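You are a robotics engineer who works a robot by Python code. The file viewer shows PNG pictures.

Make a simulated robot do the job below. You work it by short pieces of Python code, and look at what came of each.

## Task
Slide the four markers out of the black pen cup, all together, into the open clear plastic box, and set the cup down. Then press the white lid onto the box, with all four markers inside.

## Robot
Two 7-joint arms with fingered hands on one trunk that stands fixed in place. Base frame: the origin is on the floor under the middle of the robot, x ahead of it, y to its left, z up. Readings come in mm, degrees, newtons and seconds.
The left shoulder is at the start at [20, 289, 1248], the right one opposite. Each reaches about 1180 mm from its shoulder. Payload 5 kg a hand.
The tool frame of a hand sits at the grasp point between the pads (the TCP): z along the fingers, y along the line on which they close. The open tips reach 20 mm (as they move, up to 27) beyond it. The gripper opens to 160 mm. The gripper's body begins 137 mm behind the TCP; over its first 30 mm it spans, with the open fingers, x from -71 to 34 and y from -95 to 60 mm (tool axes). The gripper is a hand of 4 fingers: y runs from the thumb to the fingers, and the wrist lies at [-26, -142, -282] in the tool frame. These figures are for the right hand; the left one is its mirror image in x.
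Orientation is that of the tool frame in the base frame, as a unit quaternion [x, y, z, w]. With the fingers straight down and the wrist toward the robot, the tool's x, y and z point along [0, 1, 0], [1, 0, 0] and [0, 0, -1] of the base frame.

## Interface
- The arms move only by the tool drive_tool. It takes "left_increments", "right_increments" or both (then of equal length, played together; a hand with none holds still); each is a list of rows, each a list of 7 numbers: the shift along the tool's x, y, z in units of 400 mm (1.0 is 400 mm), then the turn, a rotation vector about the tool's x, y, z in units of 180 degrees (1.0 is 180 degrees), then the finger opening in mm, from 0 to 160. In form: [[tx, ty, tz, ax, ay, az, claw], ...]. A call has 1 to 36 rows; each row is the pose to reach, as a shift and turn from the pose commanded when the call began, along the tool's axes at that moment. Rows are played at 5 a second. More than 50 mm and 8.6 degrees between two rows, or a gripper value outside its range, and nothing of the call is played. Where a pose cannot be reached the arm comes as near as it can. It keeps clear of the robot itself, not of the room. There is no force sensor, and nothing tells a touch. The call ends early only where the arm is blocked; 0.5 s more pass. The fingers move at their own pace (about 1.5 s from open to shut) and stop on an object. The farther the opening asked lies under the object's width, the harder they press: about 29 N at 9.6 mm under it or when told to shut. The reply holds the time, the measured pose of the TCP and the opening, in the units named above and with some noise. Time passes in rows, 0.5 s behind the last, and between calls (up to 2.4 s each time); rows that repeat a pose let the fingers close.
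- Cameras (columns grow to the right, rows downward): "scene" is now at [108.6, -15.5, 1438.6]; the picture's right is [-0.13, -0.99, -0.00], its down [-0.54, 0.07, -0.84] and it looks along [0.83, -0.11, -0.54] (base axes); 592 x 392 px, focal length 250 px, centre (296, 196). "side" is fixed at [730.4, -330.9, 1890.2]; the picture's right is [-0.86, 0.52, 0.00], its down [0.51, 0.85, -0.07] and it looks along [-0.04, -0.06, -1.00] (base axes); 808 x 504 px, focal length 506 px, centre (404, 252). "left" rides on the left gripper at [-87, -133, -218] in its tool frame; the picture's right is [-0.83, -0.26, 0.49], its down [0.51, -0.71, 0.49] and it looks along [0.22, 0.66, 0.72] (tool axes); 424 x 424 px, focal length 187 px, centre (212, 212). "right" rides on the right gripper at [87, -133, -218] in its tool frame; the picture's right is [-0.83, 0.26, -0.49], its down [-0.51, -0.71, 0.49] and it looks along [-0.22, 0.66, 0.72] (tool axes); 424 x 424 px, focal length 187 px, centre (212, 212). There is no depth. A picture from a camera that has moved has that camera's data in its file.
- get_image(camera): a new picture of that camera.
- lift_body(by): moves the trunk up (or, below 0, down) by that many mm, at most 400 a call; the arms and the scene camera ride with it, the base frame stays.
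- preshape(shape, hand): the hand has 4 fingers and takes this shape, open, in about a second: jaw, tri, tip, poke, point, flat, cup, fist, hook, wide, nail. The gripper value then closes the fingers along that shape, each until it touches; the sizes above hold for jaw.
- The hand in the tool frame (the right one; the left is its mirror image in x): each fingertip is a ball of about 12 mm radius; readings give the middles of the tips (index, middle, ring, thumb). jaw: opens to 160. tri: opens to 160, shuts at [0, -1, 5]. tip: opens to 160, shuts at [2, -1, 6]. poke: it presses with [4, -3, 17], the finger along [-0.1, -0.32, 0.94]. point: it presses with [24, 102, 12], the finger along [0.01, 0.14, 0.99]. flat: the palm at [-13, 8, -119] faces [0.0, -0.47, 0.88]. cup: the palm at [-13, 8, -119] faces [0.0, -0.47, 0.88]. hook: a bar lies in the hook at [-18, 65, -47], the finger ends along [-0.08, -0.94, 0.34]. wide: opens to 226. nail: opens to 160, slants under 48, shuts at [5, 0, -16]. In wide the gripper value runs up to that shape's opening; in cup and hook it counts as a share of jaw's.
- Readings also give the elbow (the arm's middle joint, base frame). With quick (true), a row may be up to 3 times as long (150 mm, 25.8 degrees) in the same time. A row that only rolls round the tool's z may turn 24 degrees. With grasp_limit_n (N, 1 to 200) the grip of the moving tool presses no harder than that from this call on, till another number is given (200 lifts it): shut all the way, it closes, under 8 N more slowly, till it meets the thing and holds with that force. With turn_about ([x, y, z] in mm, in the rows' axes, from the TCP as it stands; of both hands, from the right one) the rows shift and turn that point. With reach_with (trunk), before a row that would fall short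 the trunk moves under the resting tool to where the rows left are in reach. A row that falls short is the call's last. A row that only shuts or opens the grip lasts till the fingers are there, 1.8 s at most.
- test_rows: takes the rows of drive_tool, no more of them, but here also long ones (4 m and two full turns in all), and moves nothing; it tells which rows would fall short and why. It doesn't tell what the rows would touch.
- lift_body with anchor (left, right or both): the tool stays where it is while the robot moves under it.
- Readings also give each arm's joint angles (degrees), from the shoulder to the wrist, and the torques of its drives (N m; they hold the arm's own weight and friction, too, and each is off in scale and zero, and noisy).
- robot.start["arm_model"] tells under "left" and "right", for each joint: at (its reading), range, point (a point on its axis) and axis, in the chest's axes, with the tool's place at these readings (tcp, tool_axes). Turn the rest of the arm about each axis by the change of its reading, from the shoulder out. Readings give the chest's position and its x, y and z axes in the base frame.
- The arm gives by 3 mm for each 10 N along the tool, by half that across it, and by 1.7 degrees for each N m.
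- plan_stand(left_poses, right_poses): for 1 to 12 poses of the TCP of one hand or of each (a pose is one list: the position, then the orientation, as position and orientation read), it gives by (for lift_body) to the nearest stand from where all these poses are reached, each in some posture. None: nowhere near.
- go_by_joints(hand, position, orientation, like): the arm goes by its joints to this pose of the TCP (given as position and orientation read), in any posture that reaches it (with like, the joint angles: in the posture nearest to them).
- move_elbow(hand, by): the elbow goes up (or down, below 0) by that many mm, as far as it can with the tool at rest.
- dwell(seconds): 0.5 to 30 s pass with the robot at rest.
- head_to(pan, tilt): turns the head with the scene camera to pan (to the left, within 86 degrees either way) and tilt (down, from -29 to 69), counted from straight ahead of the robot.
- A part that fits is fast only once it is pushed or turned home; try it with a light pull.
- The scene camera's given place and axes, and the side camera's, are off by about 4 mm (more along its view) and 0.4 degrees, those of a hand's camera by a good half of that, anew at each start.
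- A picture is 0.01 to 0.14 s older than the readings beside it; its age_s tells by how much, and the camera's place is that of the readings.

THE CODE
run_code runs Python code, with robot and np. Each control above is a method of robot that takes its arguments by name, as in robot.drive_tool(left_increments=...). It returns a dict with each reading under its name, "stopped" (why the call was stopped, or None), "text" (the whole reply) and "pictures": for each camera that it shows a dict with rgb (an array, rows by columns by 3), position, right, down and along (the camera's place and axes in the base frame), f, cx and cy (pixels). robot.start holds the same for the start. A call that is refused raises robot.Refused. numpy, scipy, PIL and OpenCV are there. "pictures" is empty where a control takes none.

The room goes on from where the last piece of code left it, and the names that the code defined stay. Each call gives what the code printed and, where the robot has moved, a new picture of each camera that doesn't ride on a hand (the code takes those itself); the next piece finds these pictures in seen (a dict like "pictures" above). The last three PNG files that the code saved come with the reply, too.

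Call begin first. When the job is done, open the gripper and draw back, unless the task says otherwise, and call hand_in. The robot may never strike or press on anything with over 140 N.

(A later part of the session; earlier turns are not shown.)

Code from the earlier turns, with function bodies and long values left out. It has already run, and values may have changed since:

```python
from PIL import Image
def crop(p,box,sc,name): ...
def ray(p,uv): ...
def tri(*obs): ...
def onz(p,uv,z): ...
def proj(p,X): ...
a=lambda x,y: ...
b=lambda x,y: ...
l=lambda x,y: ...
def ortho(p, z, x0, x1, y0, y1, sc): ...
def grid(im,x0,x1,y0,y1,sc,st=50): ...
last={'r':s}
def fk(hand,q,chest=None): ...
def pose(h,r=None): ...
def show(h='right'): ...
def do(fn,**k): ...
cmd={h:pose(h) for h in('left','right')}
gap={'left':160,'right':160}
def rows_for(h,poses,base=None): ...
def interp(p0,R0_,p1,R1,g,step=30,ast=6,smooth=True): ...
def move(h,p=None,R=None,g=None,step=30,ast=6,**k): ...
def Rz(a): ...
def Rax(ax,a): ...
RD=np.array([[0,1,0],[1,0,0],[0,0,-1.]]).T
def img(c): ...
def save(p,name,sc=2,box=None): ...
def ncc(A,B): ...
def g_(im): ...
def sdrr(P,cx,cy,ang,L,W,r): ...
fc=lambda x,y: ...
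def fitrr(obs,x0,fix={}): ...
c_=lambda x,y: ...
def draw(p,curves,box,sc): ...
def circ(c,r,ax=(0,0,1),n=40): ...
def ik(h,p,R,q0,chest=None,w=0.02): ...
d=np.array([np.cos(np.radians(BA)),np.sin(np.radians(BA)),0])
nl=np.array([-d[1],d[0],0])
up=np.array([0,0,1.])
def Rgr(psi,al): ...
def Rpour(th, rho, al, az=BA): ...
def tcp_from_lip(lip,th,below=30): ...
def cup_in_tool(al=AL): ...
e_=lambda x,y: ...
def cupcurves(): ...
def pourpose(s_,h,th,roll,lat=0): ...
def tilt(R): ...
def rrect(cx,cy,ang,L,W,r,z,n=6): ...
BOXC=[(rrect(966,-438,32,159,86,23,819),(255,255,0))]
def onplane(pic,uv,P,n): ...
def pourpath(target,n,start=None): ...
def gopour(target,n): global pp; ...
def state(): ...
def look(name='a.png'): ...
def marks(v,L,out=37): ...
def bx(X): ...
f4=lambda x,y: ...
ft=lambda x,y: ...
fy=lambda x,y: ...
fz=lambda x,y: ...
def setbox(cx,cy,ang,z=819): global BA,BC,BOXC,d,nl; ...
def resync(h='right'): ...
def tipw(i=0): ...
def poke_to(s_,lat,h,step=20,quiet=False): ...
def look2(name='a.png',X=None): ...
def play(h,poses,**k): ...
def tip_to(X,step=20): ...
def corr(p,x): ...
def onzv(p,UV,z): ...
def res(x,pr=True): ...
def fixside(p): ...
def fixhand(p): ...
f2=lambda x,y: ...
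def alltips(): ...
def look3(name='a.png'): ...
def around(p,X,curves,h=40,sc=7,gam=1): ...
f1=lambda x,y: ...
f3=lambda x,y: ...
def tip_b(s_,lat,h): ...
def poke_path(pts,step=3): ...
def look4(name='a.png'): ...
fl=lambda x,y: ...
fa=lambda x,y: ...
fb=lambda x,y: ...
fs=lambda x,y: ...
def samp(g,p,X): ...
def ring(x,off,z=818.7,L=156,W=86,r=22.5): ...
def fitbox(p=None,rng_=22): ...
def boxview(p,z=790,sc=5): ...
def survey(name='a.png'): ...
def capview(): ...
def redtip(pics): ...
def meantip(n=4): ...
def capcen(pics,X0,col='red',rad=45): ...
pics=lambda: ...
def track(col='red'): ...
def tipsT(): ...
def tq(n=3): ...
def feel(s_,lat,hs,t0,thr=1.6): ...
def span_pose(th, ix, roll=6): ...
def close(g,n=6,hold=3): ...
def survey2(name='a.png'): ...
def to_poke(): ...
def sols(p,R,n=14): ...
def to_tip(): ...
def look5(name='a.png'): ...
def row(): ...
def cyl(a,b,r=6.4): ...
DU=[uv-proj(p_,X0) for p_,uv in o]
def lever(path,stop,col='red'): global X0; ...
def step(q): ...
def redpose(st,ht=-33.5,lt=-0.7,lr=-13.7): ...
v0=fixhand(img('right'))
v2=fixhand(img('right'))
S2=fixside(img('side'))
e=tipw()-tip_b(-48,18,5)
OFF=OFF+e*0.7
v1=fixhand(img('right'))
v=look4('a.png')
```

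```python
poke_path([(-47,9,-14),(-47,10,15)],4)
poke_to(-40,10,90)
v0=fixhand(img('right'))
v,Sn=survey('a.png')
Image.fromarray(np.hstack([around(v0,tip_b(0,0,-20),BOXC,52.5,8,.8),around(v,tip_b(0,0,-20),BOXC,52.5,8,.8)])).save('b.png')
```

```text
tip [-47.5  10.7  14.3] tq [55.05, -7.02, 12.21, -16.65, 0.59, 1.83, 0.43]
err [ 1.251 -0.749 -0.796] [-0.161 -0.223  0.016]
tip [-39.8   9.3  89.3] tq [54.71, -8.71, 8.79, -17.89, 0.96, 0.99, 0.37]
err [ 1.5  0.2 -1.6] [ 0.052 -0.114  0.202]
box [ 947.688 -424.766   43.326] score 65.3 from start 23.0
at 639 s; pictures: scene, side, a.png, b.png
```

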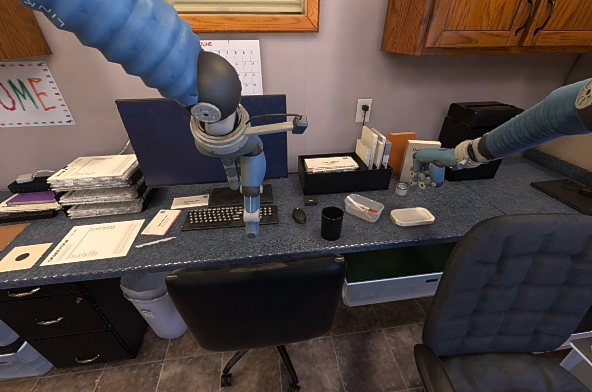

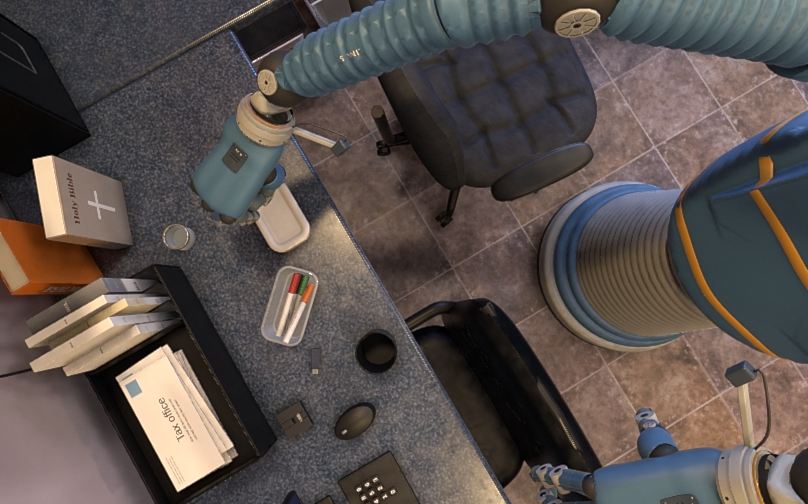

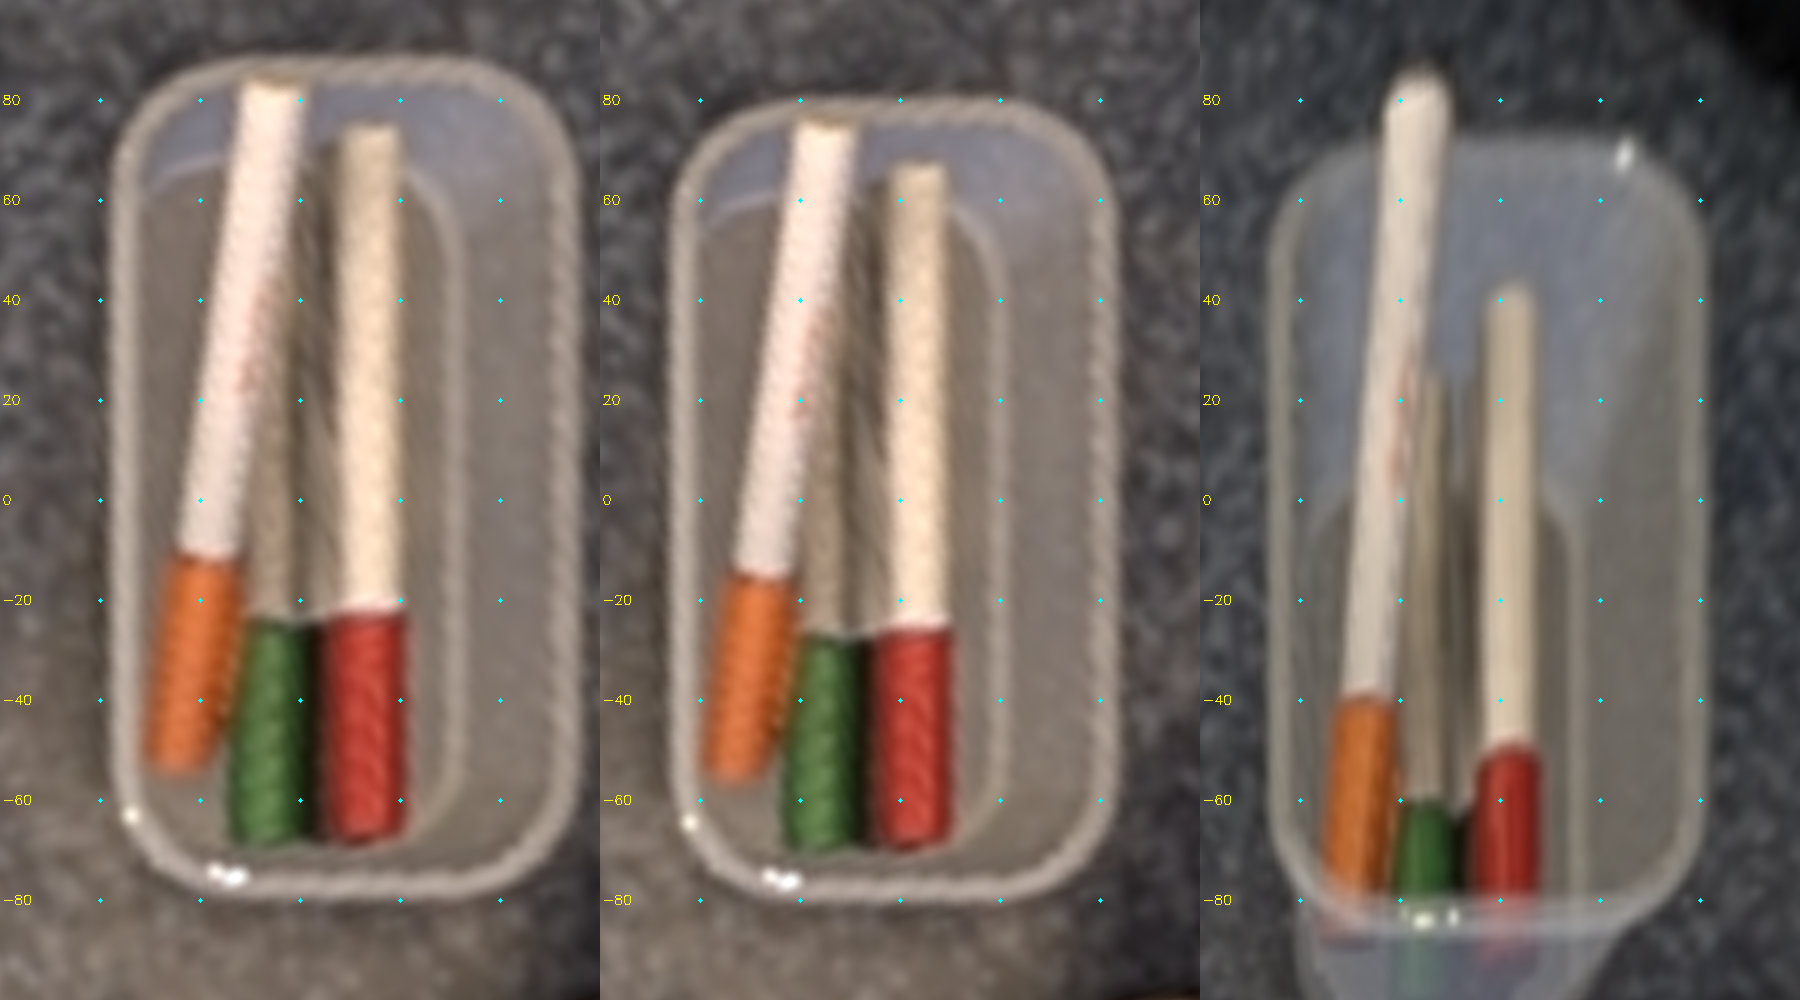

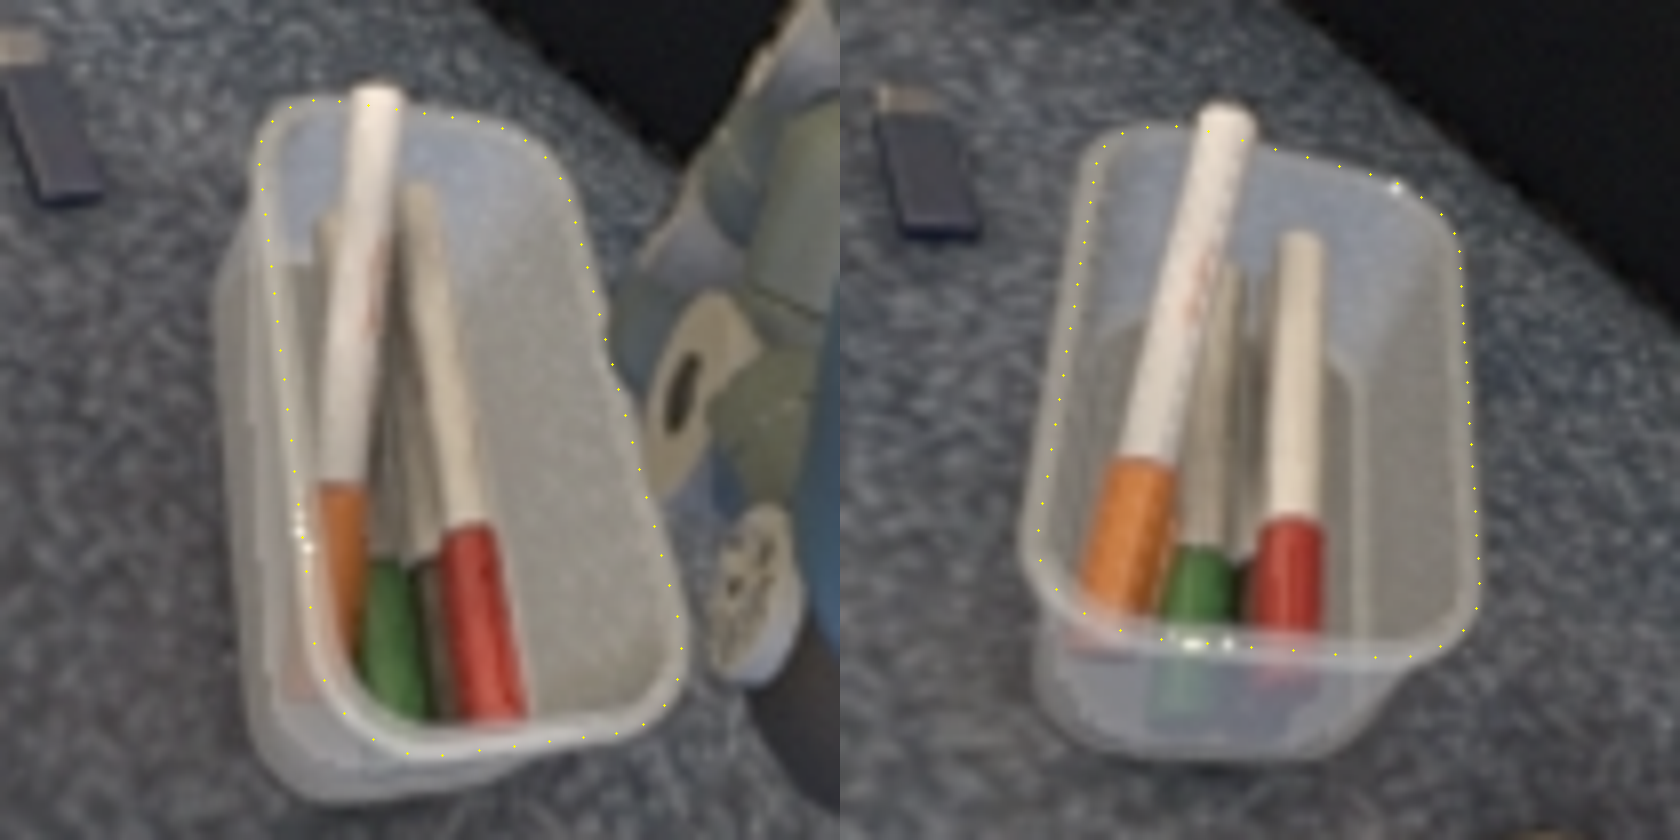

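```python
move('right',[900,-520,1000],Rz(20)@Rax([0,-1,0],8)@RD)
to_tip()
def span(th,ix,roll=10):
    p_,R_=span_pose(th,ix,roll);return p_,R_,np.linalg.norm(np.array(th)-ix)-25.5
p1,R1,g1=span((-24,18,-6),(98,-22,-1));print(g1,np.linalg.norm(p1+R1@[-26,-142,-282]-[21,-291,1253]))
move('right',p1+up*110,R1,g=g1)
move('right',p1+up*45,R1,step=15)
pm,_=pose('right');E1=pm-(p1+up*45);print(E1,last['r']['right_finger_gap'],last['r']['right_elbow'])
v=look5()
```

```text
err [ 1.1 -0.4 -2. ] [0.053 0.102 0.012]
102.98735346328837 835.9556775603231
err [-0.021 -1.798  0.144] [ 0.021 -0.01   0.196]
err [ 1.579 -2.898  0.244] [ 0.021 -0.01   0.196]
[ 1.579 -2.898  0.244] 104.1 [457.8, -347.5, 1324.8]
index,thumb [array([ 97.4, -25.7,  41.5]), array([-24.6,  14.5,  38.7])]
at 651 s; pictures: scene, side, a.png
```

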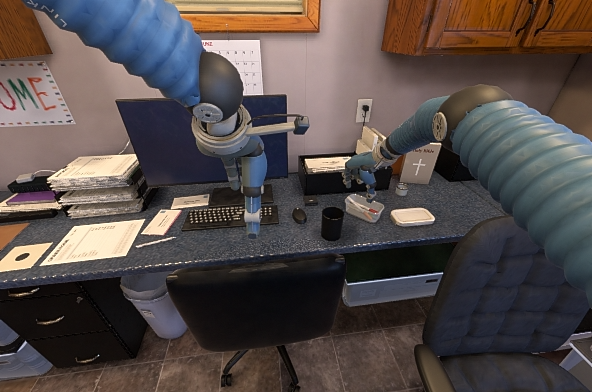

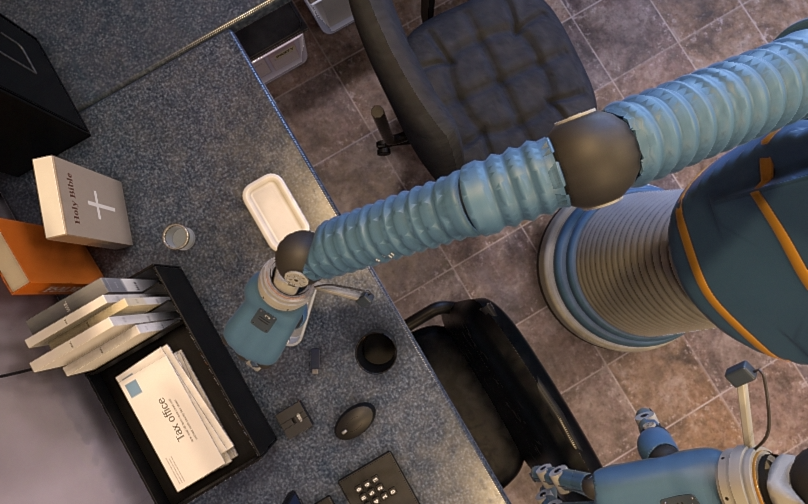

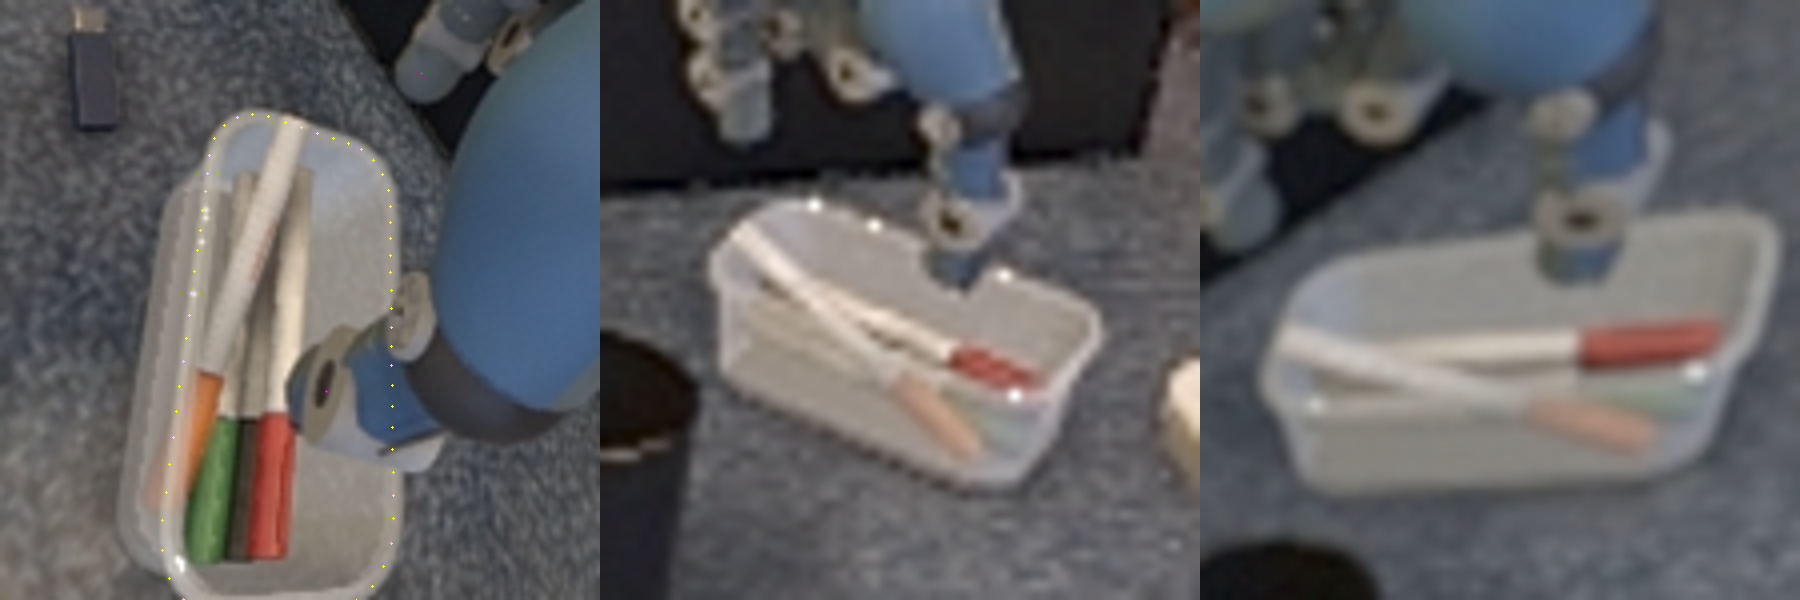

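```python
E=E1*0.6
move('right',p1-E+up*15,R1,step=6);ims=[row()];print([bx(t) for t in alltips()[[0,3]]])
move('right',p1-E+up*1,R1,step=3);ims.append(row());print([bx(t) for t in alltips()[[0,3]]])
Image.fromarray(np.vstack(ims)).save('a.png')
```

```text
err [ 0.526  0.663 -0.809] [ 0.021 -0.01   0.196]
[array([ 99.6, -20.4,  10.3]), array([-22.5,  19.8,   7.5])]
err [ 0.326 -1.937 -1.109] [-0.075  0.051  0.187]
[array([ 97.6, -22.2,  -4.1]), array([-24.4,  18. ,  -6.7])]
at 655 s; pictures: scene, side, a.png
```

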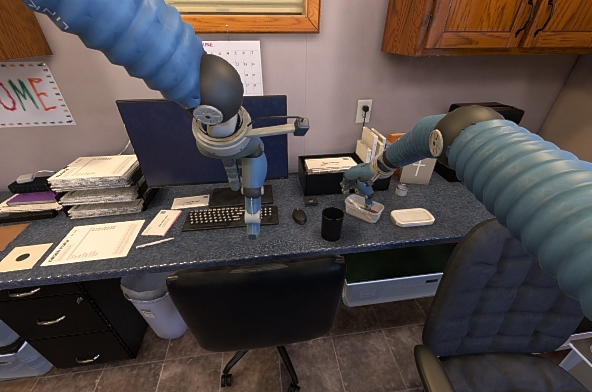

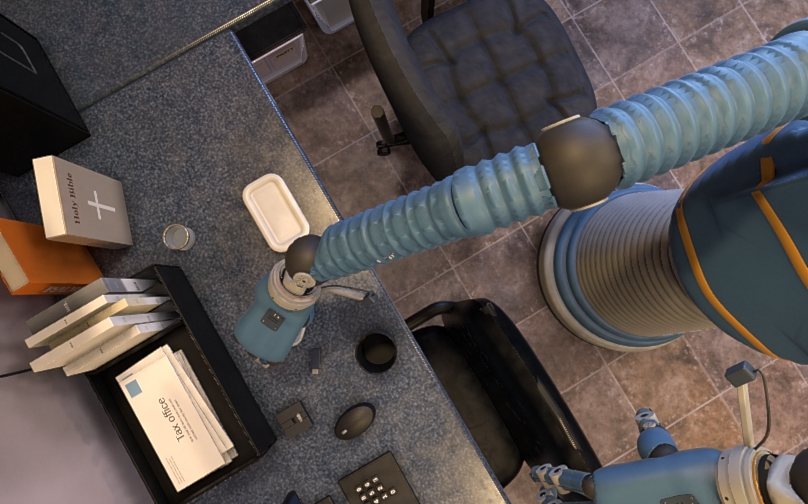

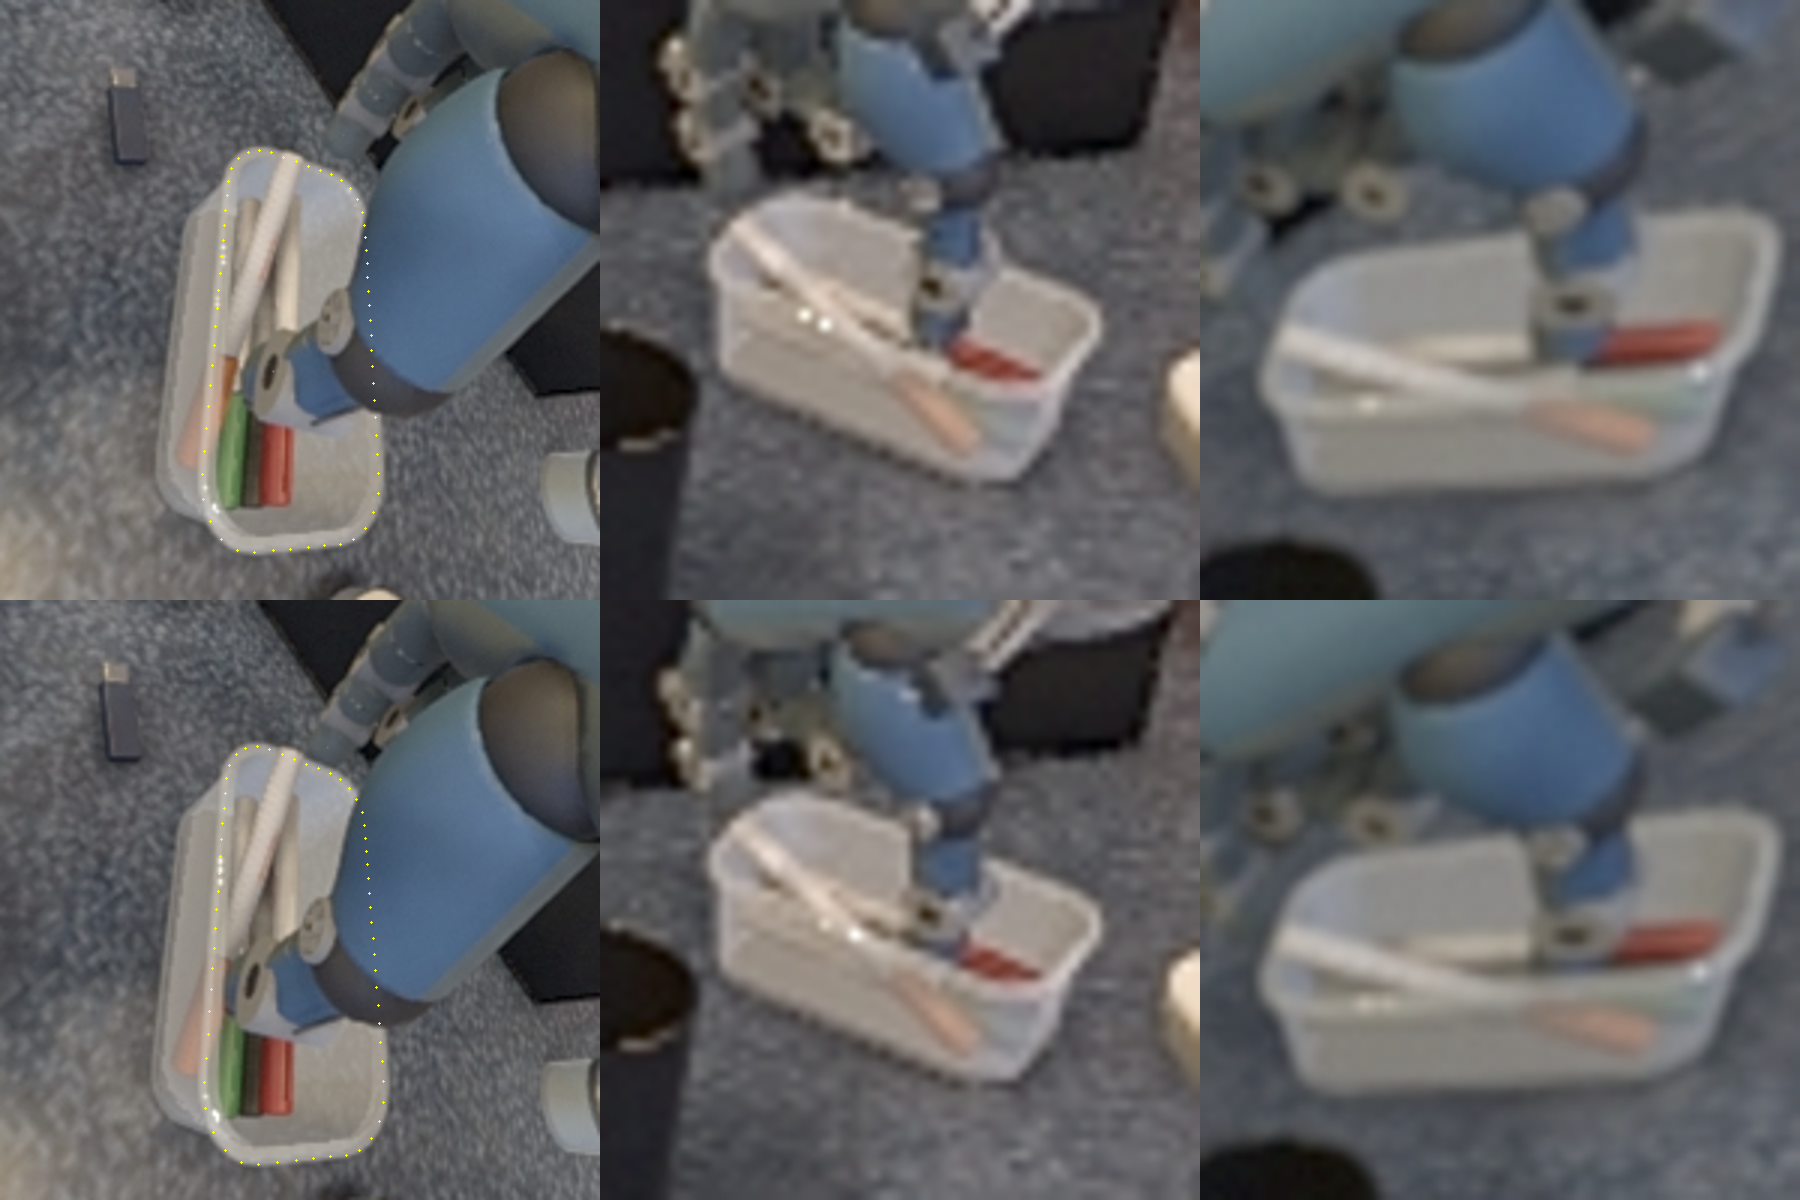

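```python
def spanstep(th,ix,roll=10,n=5):
    p_,R_,g_=span(th,ix,roll);p0,R0=cmd['right'];g0=gap['right'];ps=interp(p0,R0,p_-E+up*1,R_,g_,2,1)
    ps=[(a,b,g0+(g_-g0)*(i+1)/len(ps)) for i,(a,b,c) in enumerate(ps)];ps+=[ps[-1]]*2
    play('right',ps,grasp_limit_n=n);print(round(g_),last['r']['right_finger_gap'],[bx(t) for t in alltips()[[0,3]]])
ims=[]
spanstep((-12,19,-6),(92,-22,-1));ims.append(row())
spanstep((-1,19,-6),(91,-22,-1));ims.append(row())
Image.fromarray(np.vstack(ims)).save('a.png')
```

```text
86 87.0 [array([ 92.5, -21.5,  -2.2]), array([-11.1,  20.6,  -6.7])]
75 75.4 [array([ 93.3, -22. ,  -3.1]), array([-1.3, 19.7, -5.3])]
at 659 s; pictures: scene, side, a.png
```

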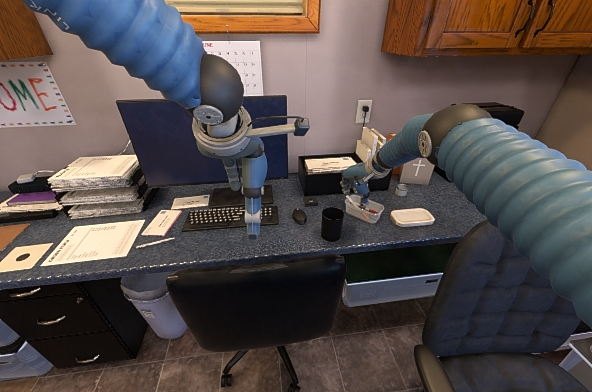

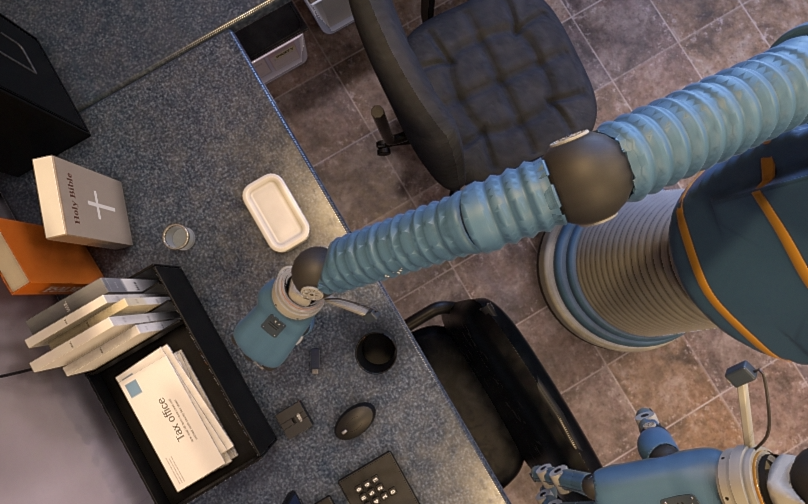

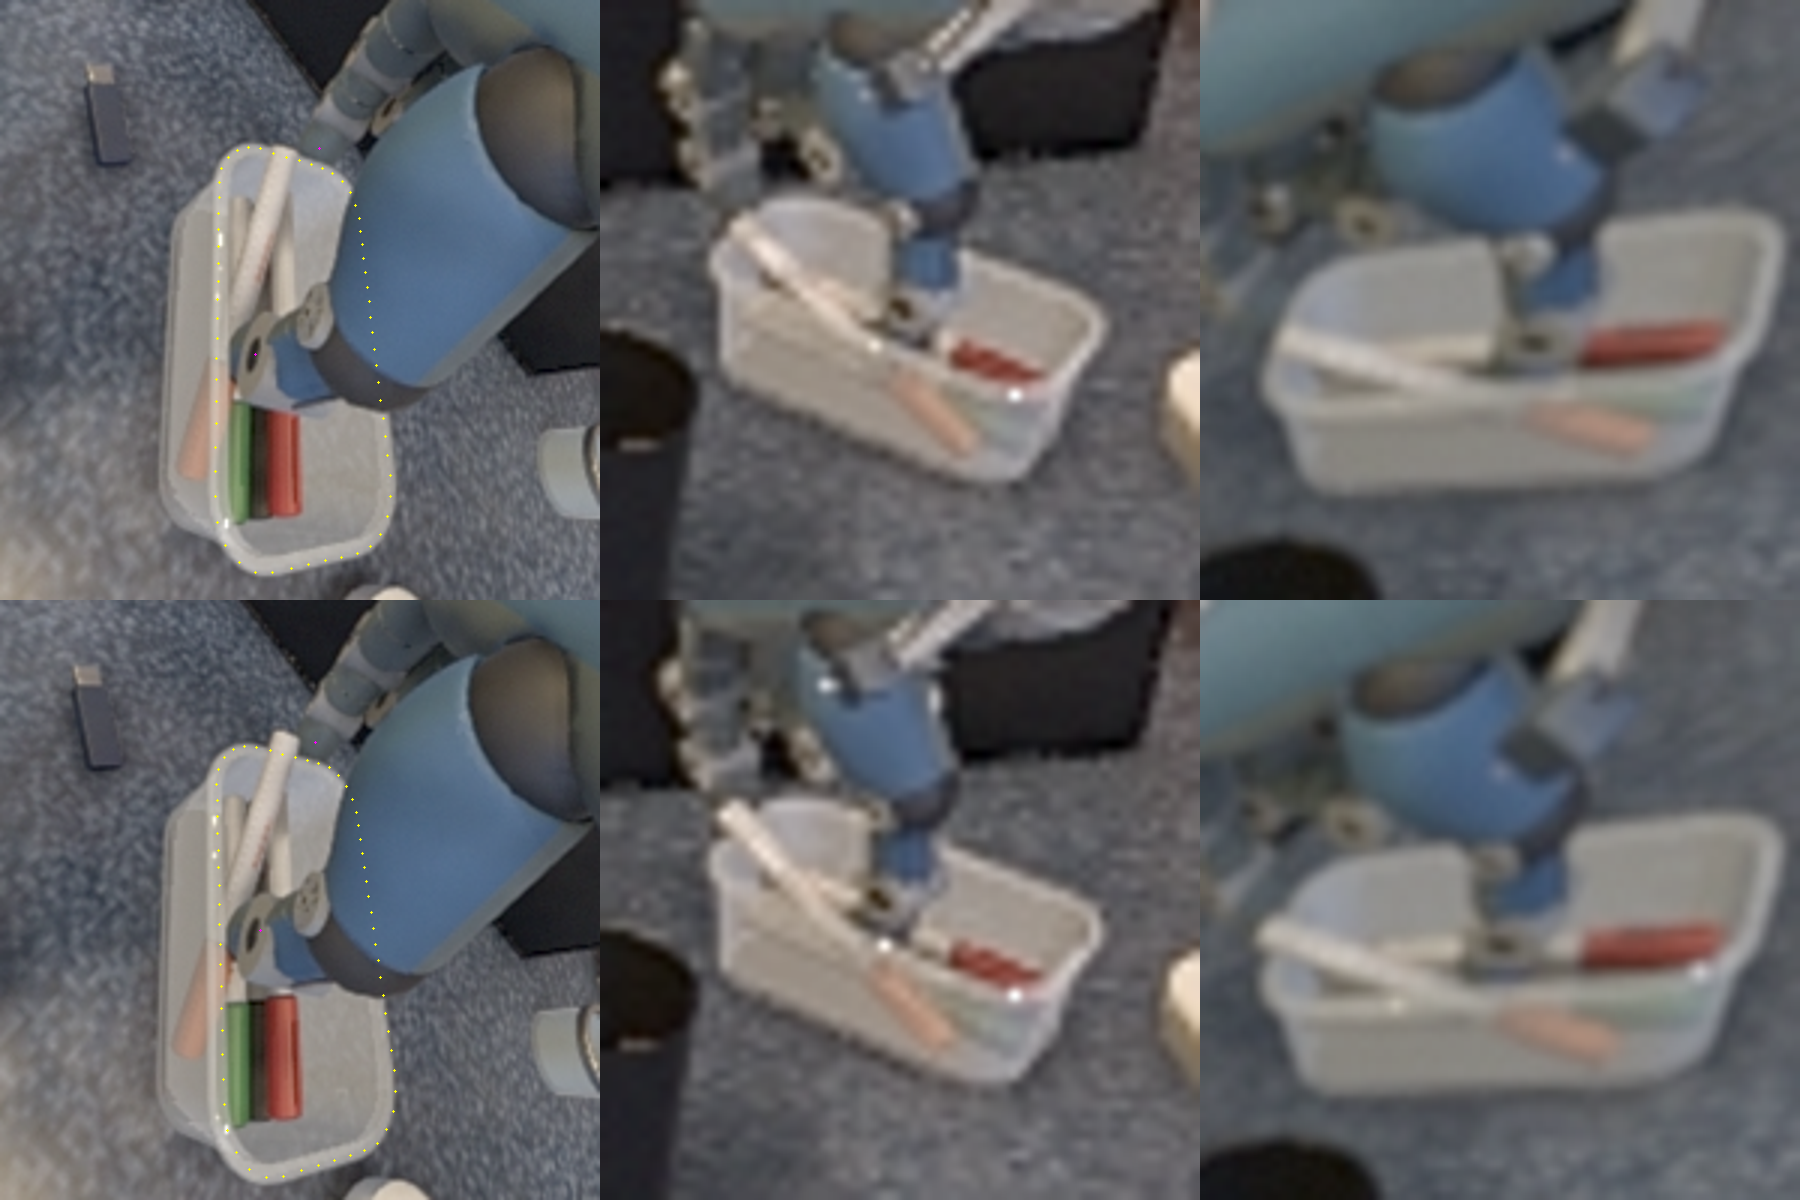

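```python
ims=[]
spanstep((9,19,-6),(91,-22,-1),11);ims.append(row())
spanstep((18,18,-5.5),(91,-22,-1),12);ims.append(row())
Image.fromarray(np.vstack(ims)).save('a.png')
```

```text
66 66.9 [array([ 92.5, -22.4,  -1.3]), array([ 9.7, 20. , -3.2])]
58 52.9 [array([ 91.1, -24.1,   0.2]), array([19.8, 15.7, -1.4])]
at 664 s; pictures: scene, side, a.png
```

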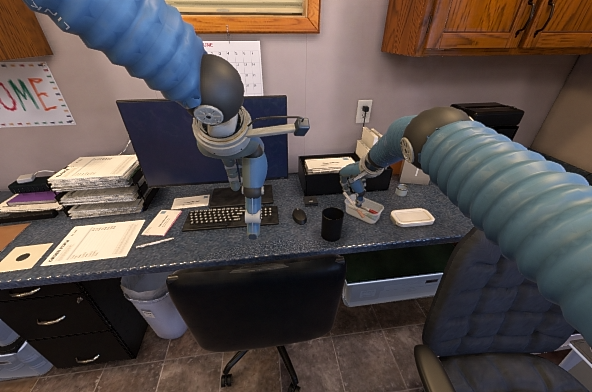

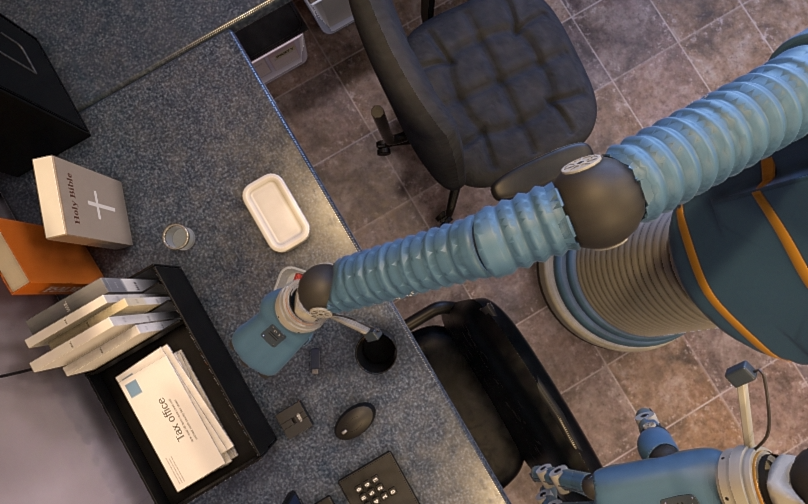

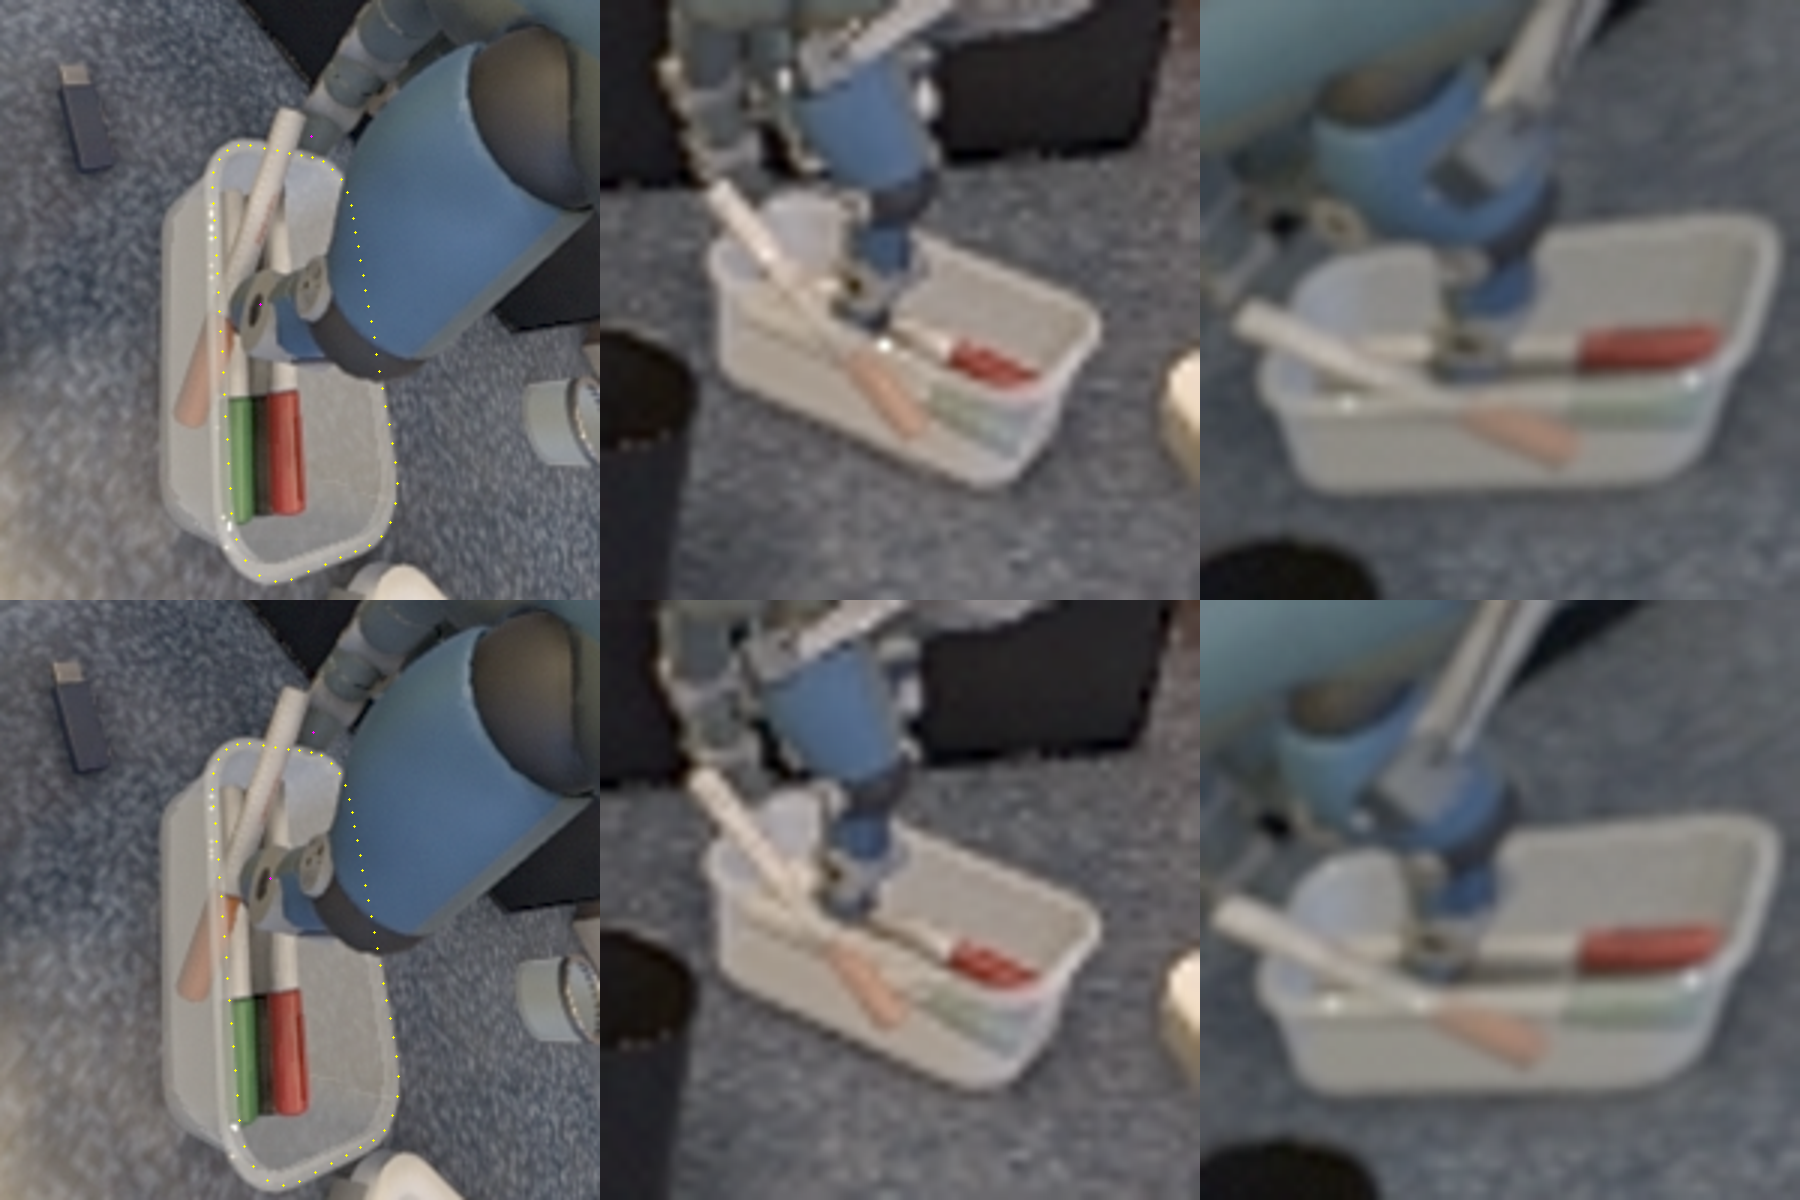

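```python
close(74,200,4)
p0=cmd['right'][0].copy()
move('right',p0+up*25-nl*2,step=4);move('right',p0+up*110-d*25,step=15)
move('right',g=160)
v,Sn=survey2()
```

```text
g 74 75.2 [array([100.7, -25.9,  -2.7]), array([11.2, 22.6, -6.3])]
err [ 0.157 -0.579 -0.736] [-0.269  0.069 -0.162]
err [-0.584 -1.081 -0.236] [-0.179 -0.001 -0.15 ]
err [-1.284  0.419 -0.636] [-0.287  0.09   0.088]
err [ 1.  -3.1 -1.2] [ 0.104 -0.026  0.371]
box [ 947.354 -420.658   42.268] score 63.0 from start 26.1
[-271.8   51.3  329. ]
at 679 s; pictures: scene, side, a.png
```

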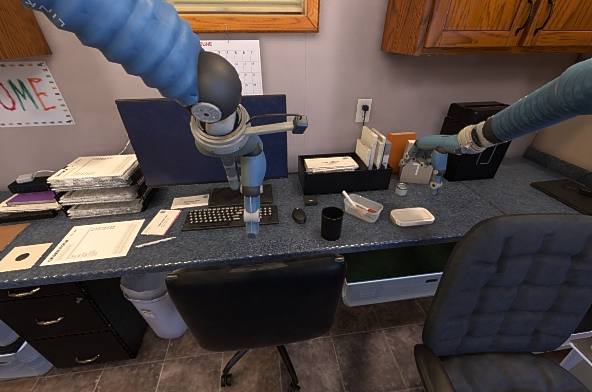

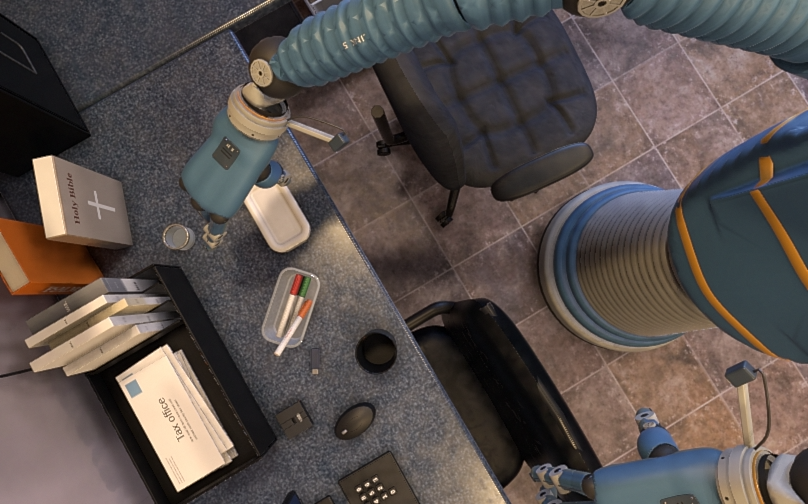

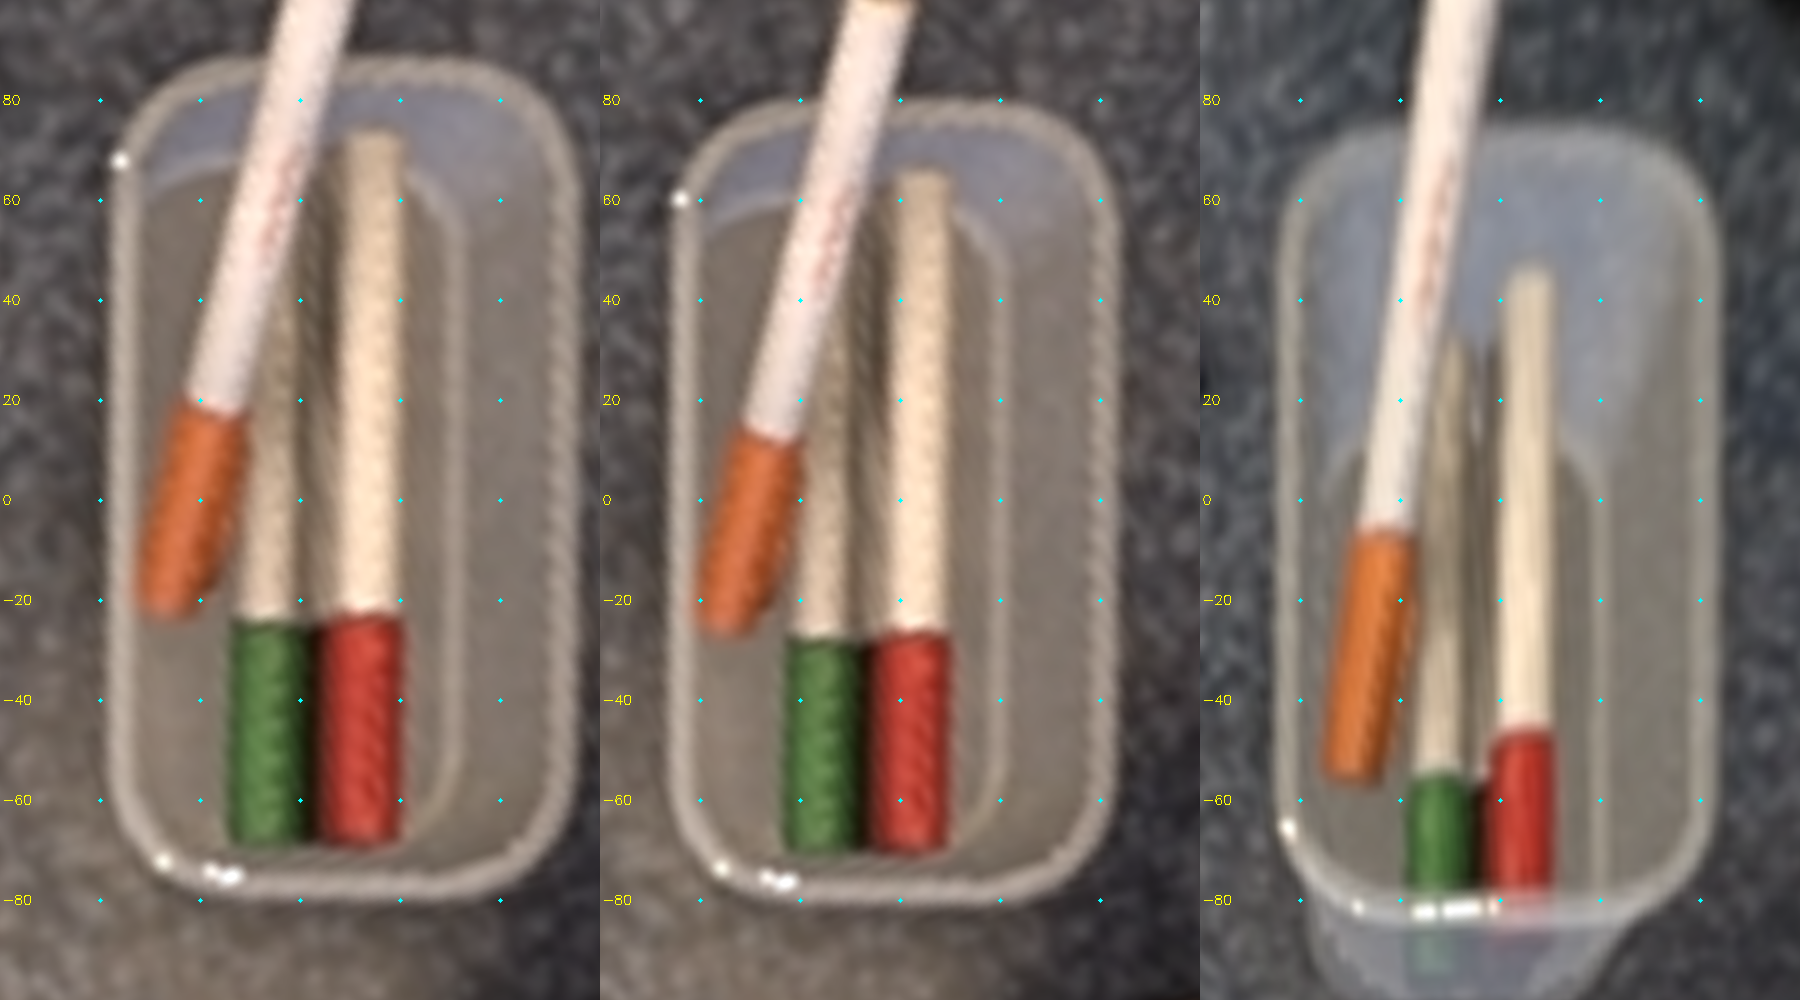

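```python
move('right',[900,-520,1000])
print(to_poke());gap['right']=160
Rp=Rz(15)@Rax([0,-1,0],12)@RD
poke_to(75,7.5,110)
poke_to(75,7.5,56,step=10)
m,sd=meantip(1);e=m-tip_b(75,7.5,56);assert np.linalg.norm(e)<5,e;OFF=OFF+e*0.7;print(OFF)
def capcen(pics,X0,col='red',rad=38):
    out=[]
    for p_ in pics:
        im=p_['rgb'].astype(float);u,v=proj(p_,X0);R_,G_,B_=im[...,0],im[...,1],im[...,2]
        if col=='red': w=np.clip((R_-np.maximum(G_,B_))/(R_+1)-.22,0,.2)*(G_<B_+.22*(R_-B_))*(R_>60)
        else: w=np.clip((R_-G_)/(R_+1)-.13,0,.08)*(G_>B_+.17*(R_-B_))*(R_>90)
        Y,X=np.mgrid[:im.shape[0],:im.shape[1]];rr=rad*p_['f']/np.linalg.norm(p_['position']-X0);w=w*(np.hypot(X-u,Y-v)<rr)
        out.append((p_,np.array([(w*X).sum()/w.sum()+.5,(w*Y).sum()/w.sum()+.5])))
    return out
a_,b_=tip_b(-20,26,-49.5),tip_b(95.5,8,28);M=[(cyl(a_,b_),(0,255,255))]
X0=a_+(b_-a_)*22.5/140;print(bx(X0),track('orange'),DU)
o=capcen(pics(),X0,'orange');print([uv-proj(p_,X0) for p_,uv in o])
vv=fixhand(img('right'))
Image.fromarray(np.hstack([around(vv,tip_b(40,10,0),M+BOXC+[(alltips()[:1],(255,0,255))],60,6,.8),around(v,tip_b(40,10,0),M+BOXC,45,8,.8)])).save('a.png')
Image.fromarray(around(Sn,tip_b(40,10,0),M+BOXC,40,10,.8)).save('b.png')
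```

```text
err [ 1.  -0.3  1.2] [-0.015 -0.033 -0.055]
[[  5.2   2.    5. ]
 [-15.6  -6.3 -72.7]
 [-44.7 -11.6 -86. ]
 [ 11.6  -5.4 -63.5]]
err [-1.758 -1.206 -1.296] [0.207 0.069 0.061]
tip [ 74.2   8.7 109.1] tq [61.81, -3.18, 1.78, -22.15, 1.59, -0.8, 0.33]
err [ 0.042 -0.206 -1.296] [0.047 0.048 0.045]
tip [76.2  8.2 55.1] tq [62.11, -2.97, 2.86, -21.83, 1.34, -0.45, 0.23]
[ 0.908 -0.427 -0.154]
[ -1.4  23.1 -37. ] (array([  1.1,  18. , -44.6]), array([ 0.4,  0.8, -1.2, -0.3, -1.2, -0. ])) [array([1.297, 1.901]), array([0.595, 0.136]), array([-0.724, -2.31 ])]
[array([ 1.649, -0.373]), array([1.289, 1.034]), array([ 0.303, -1.697])]
at 695 s; pictures: scene, side, a.png, b.png
```

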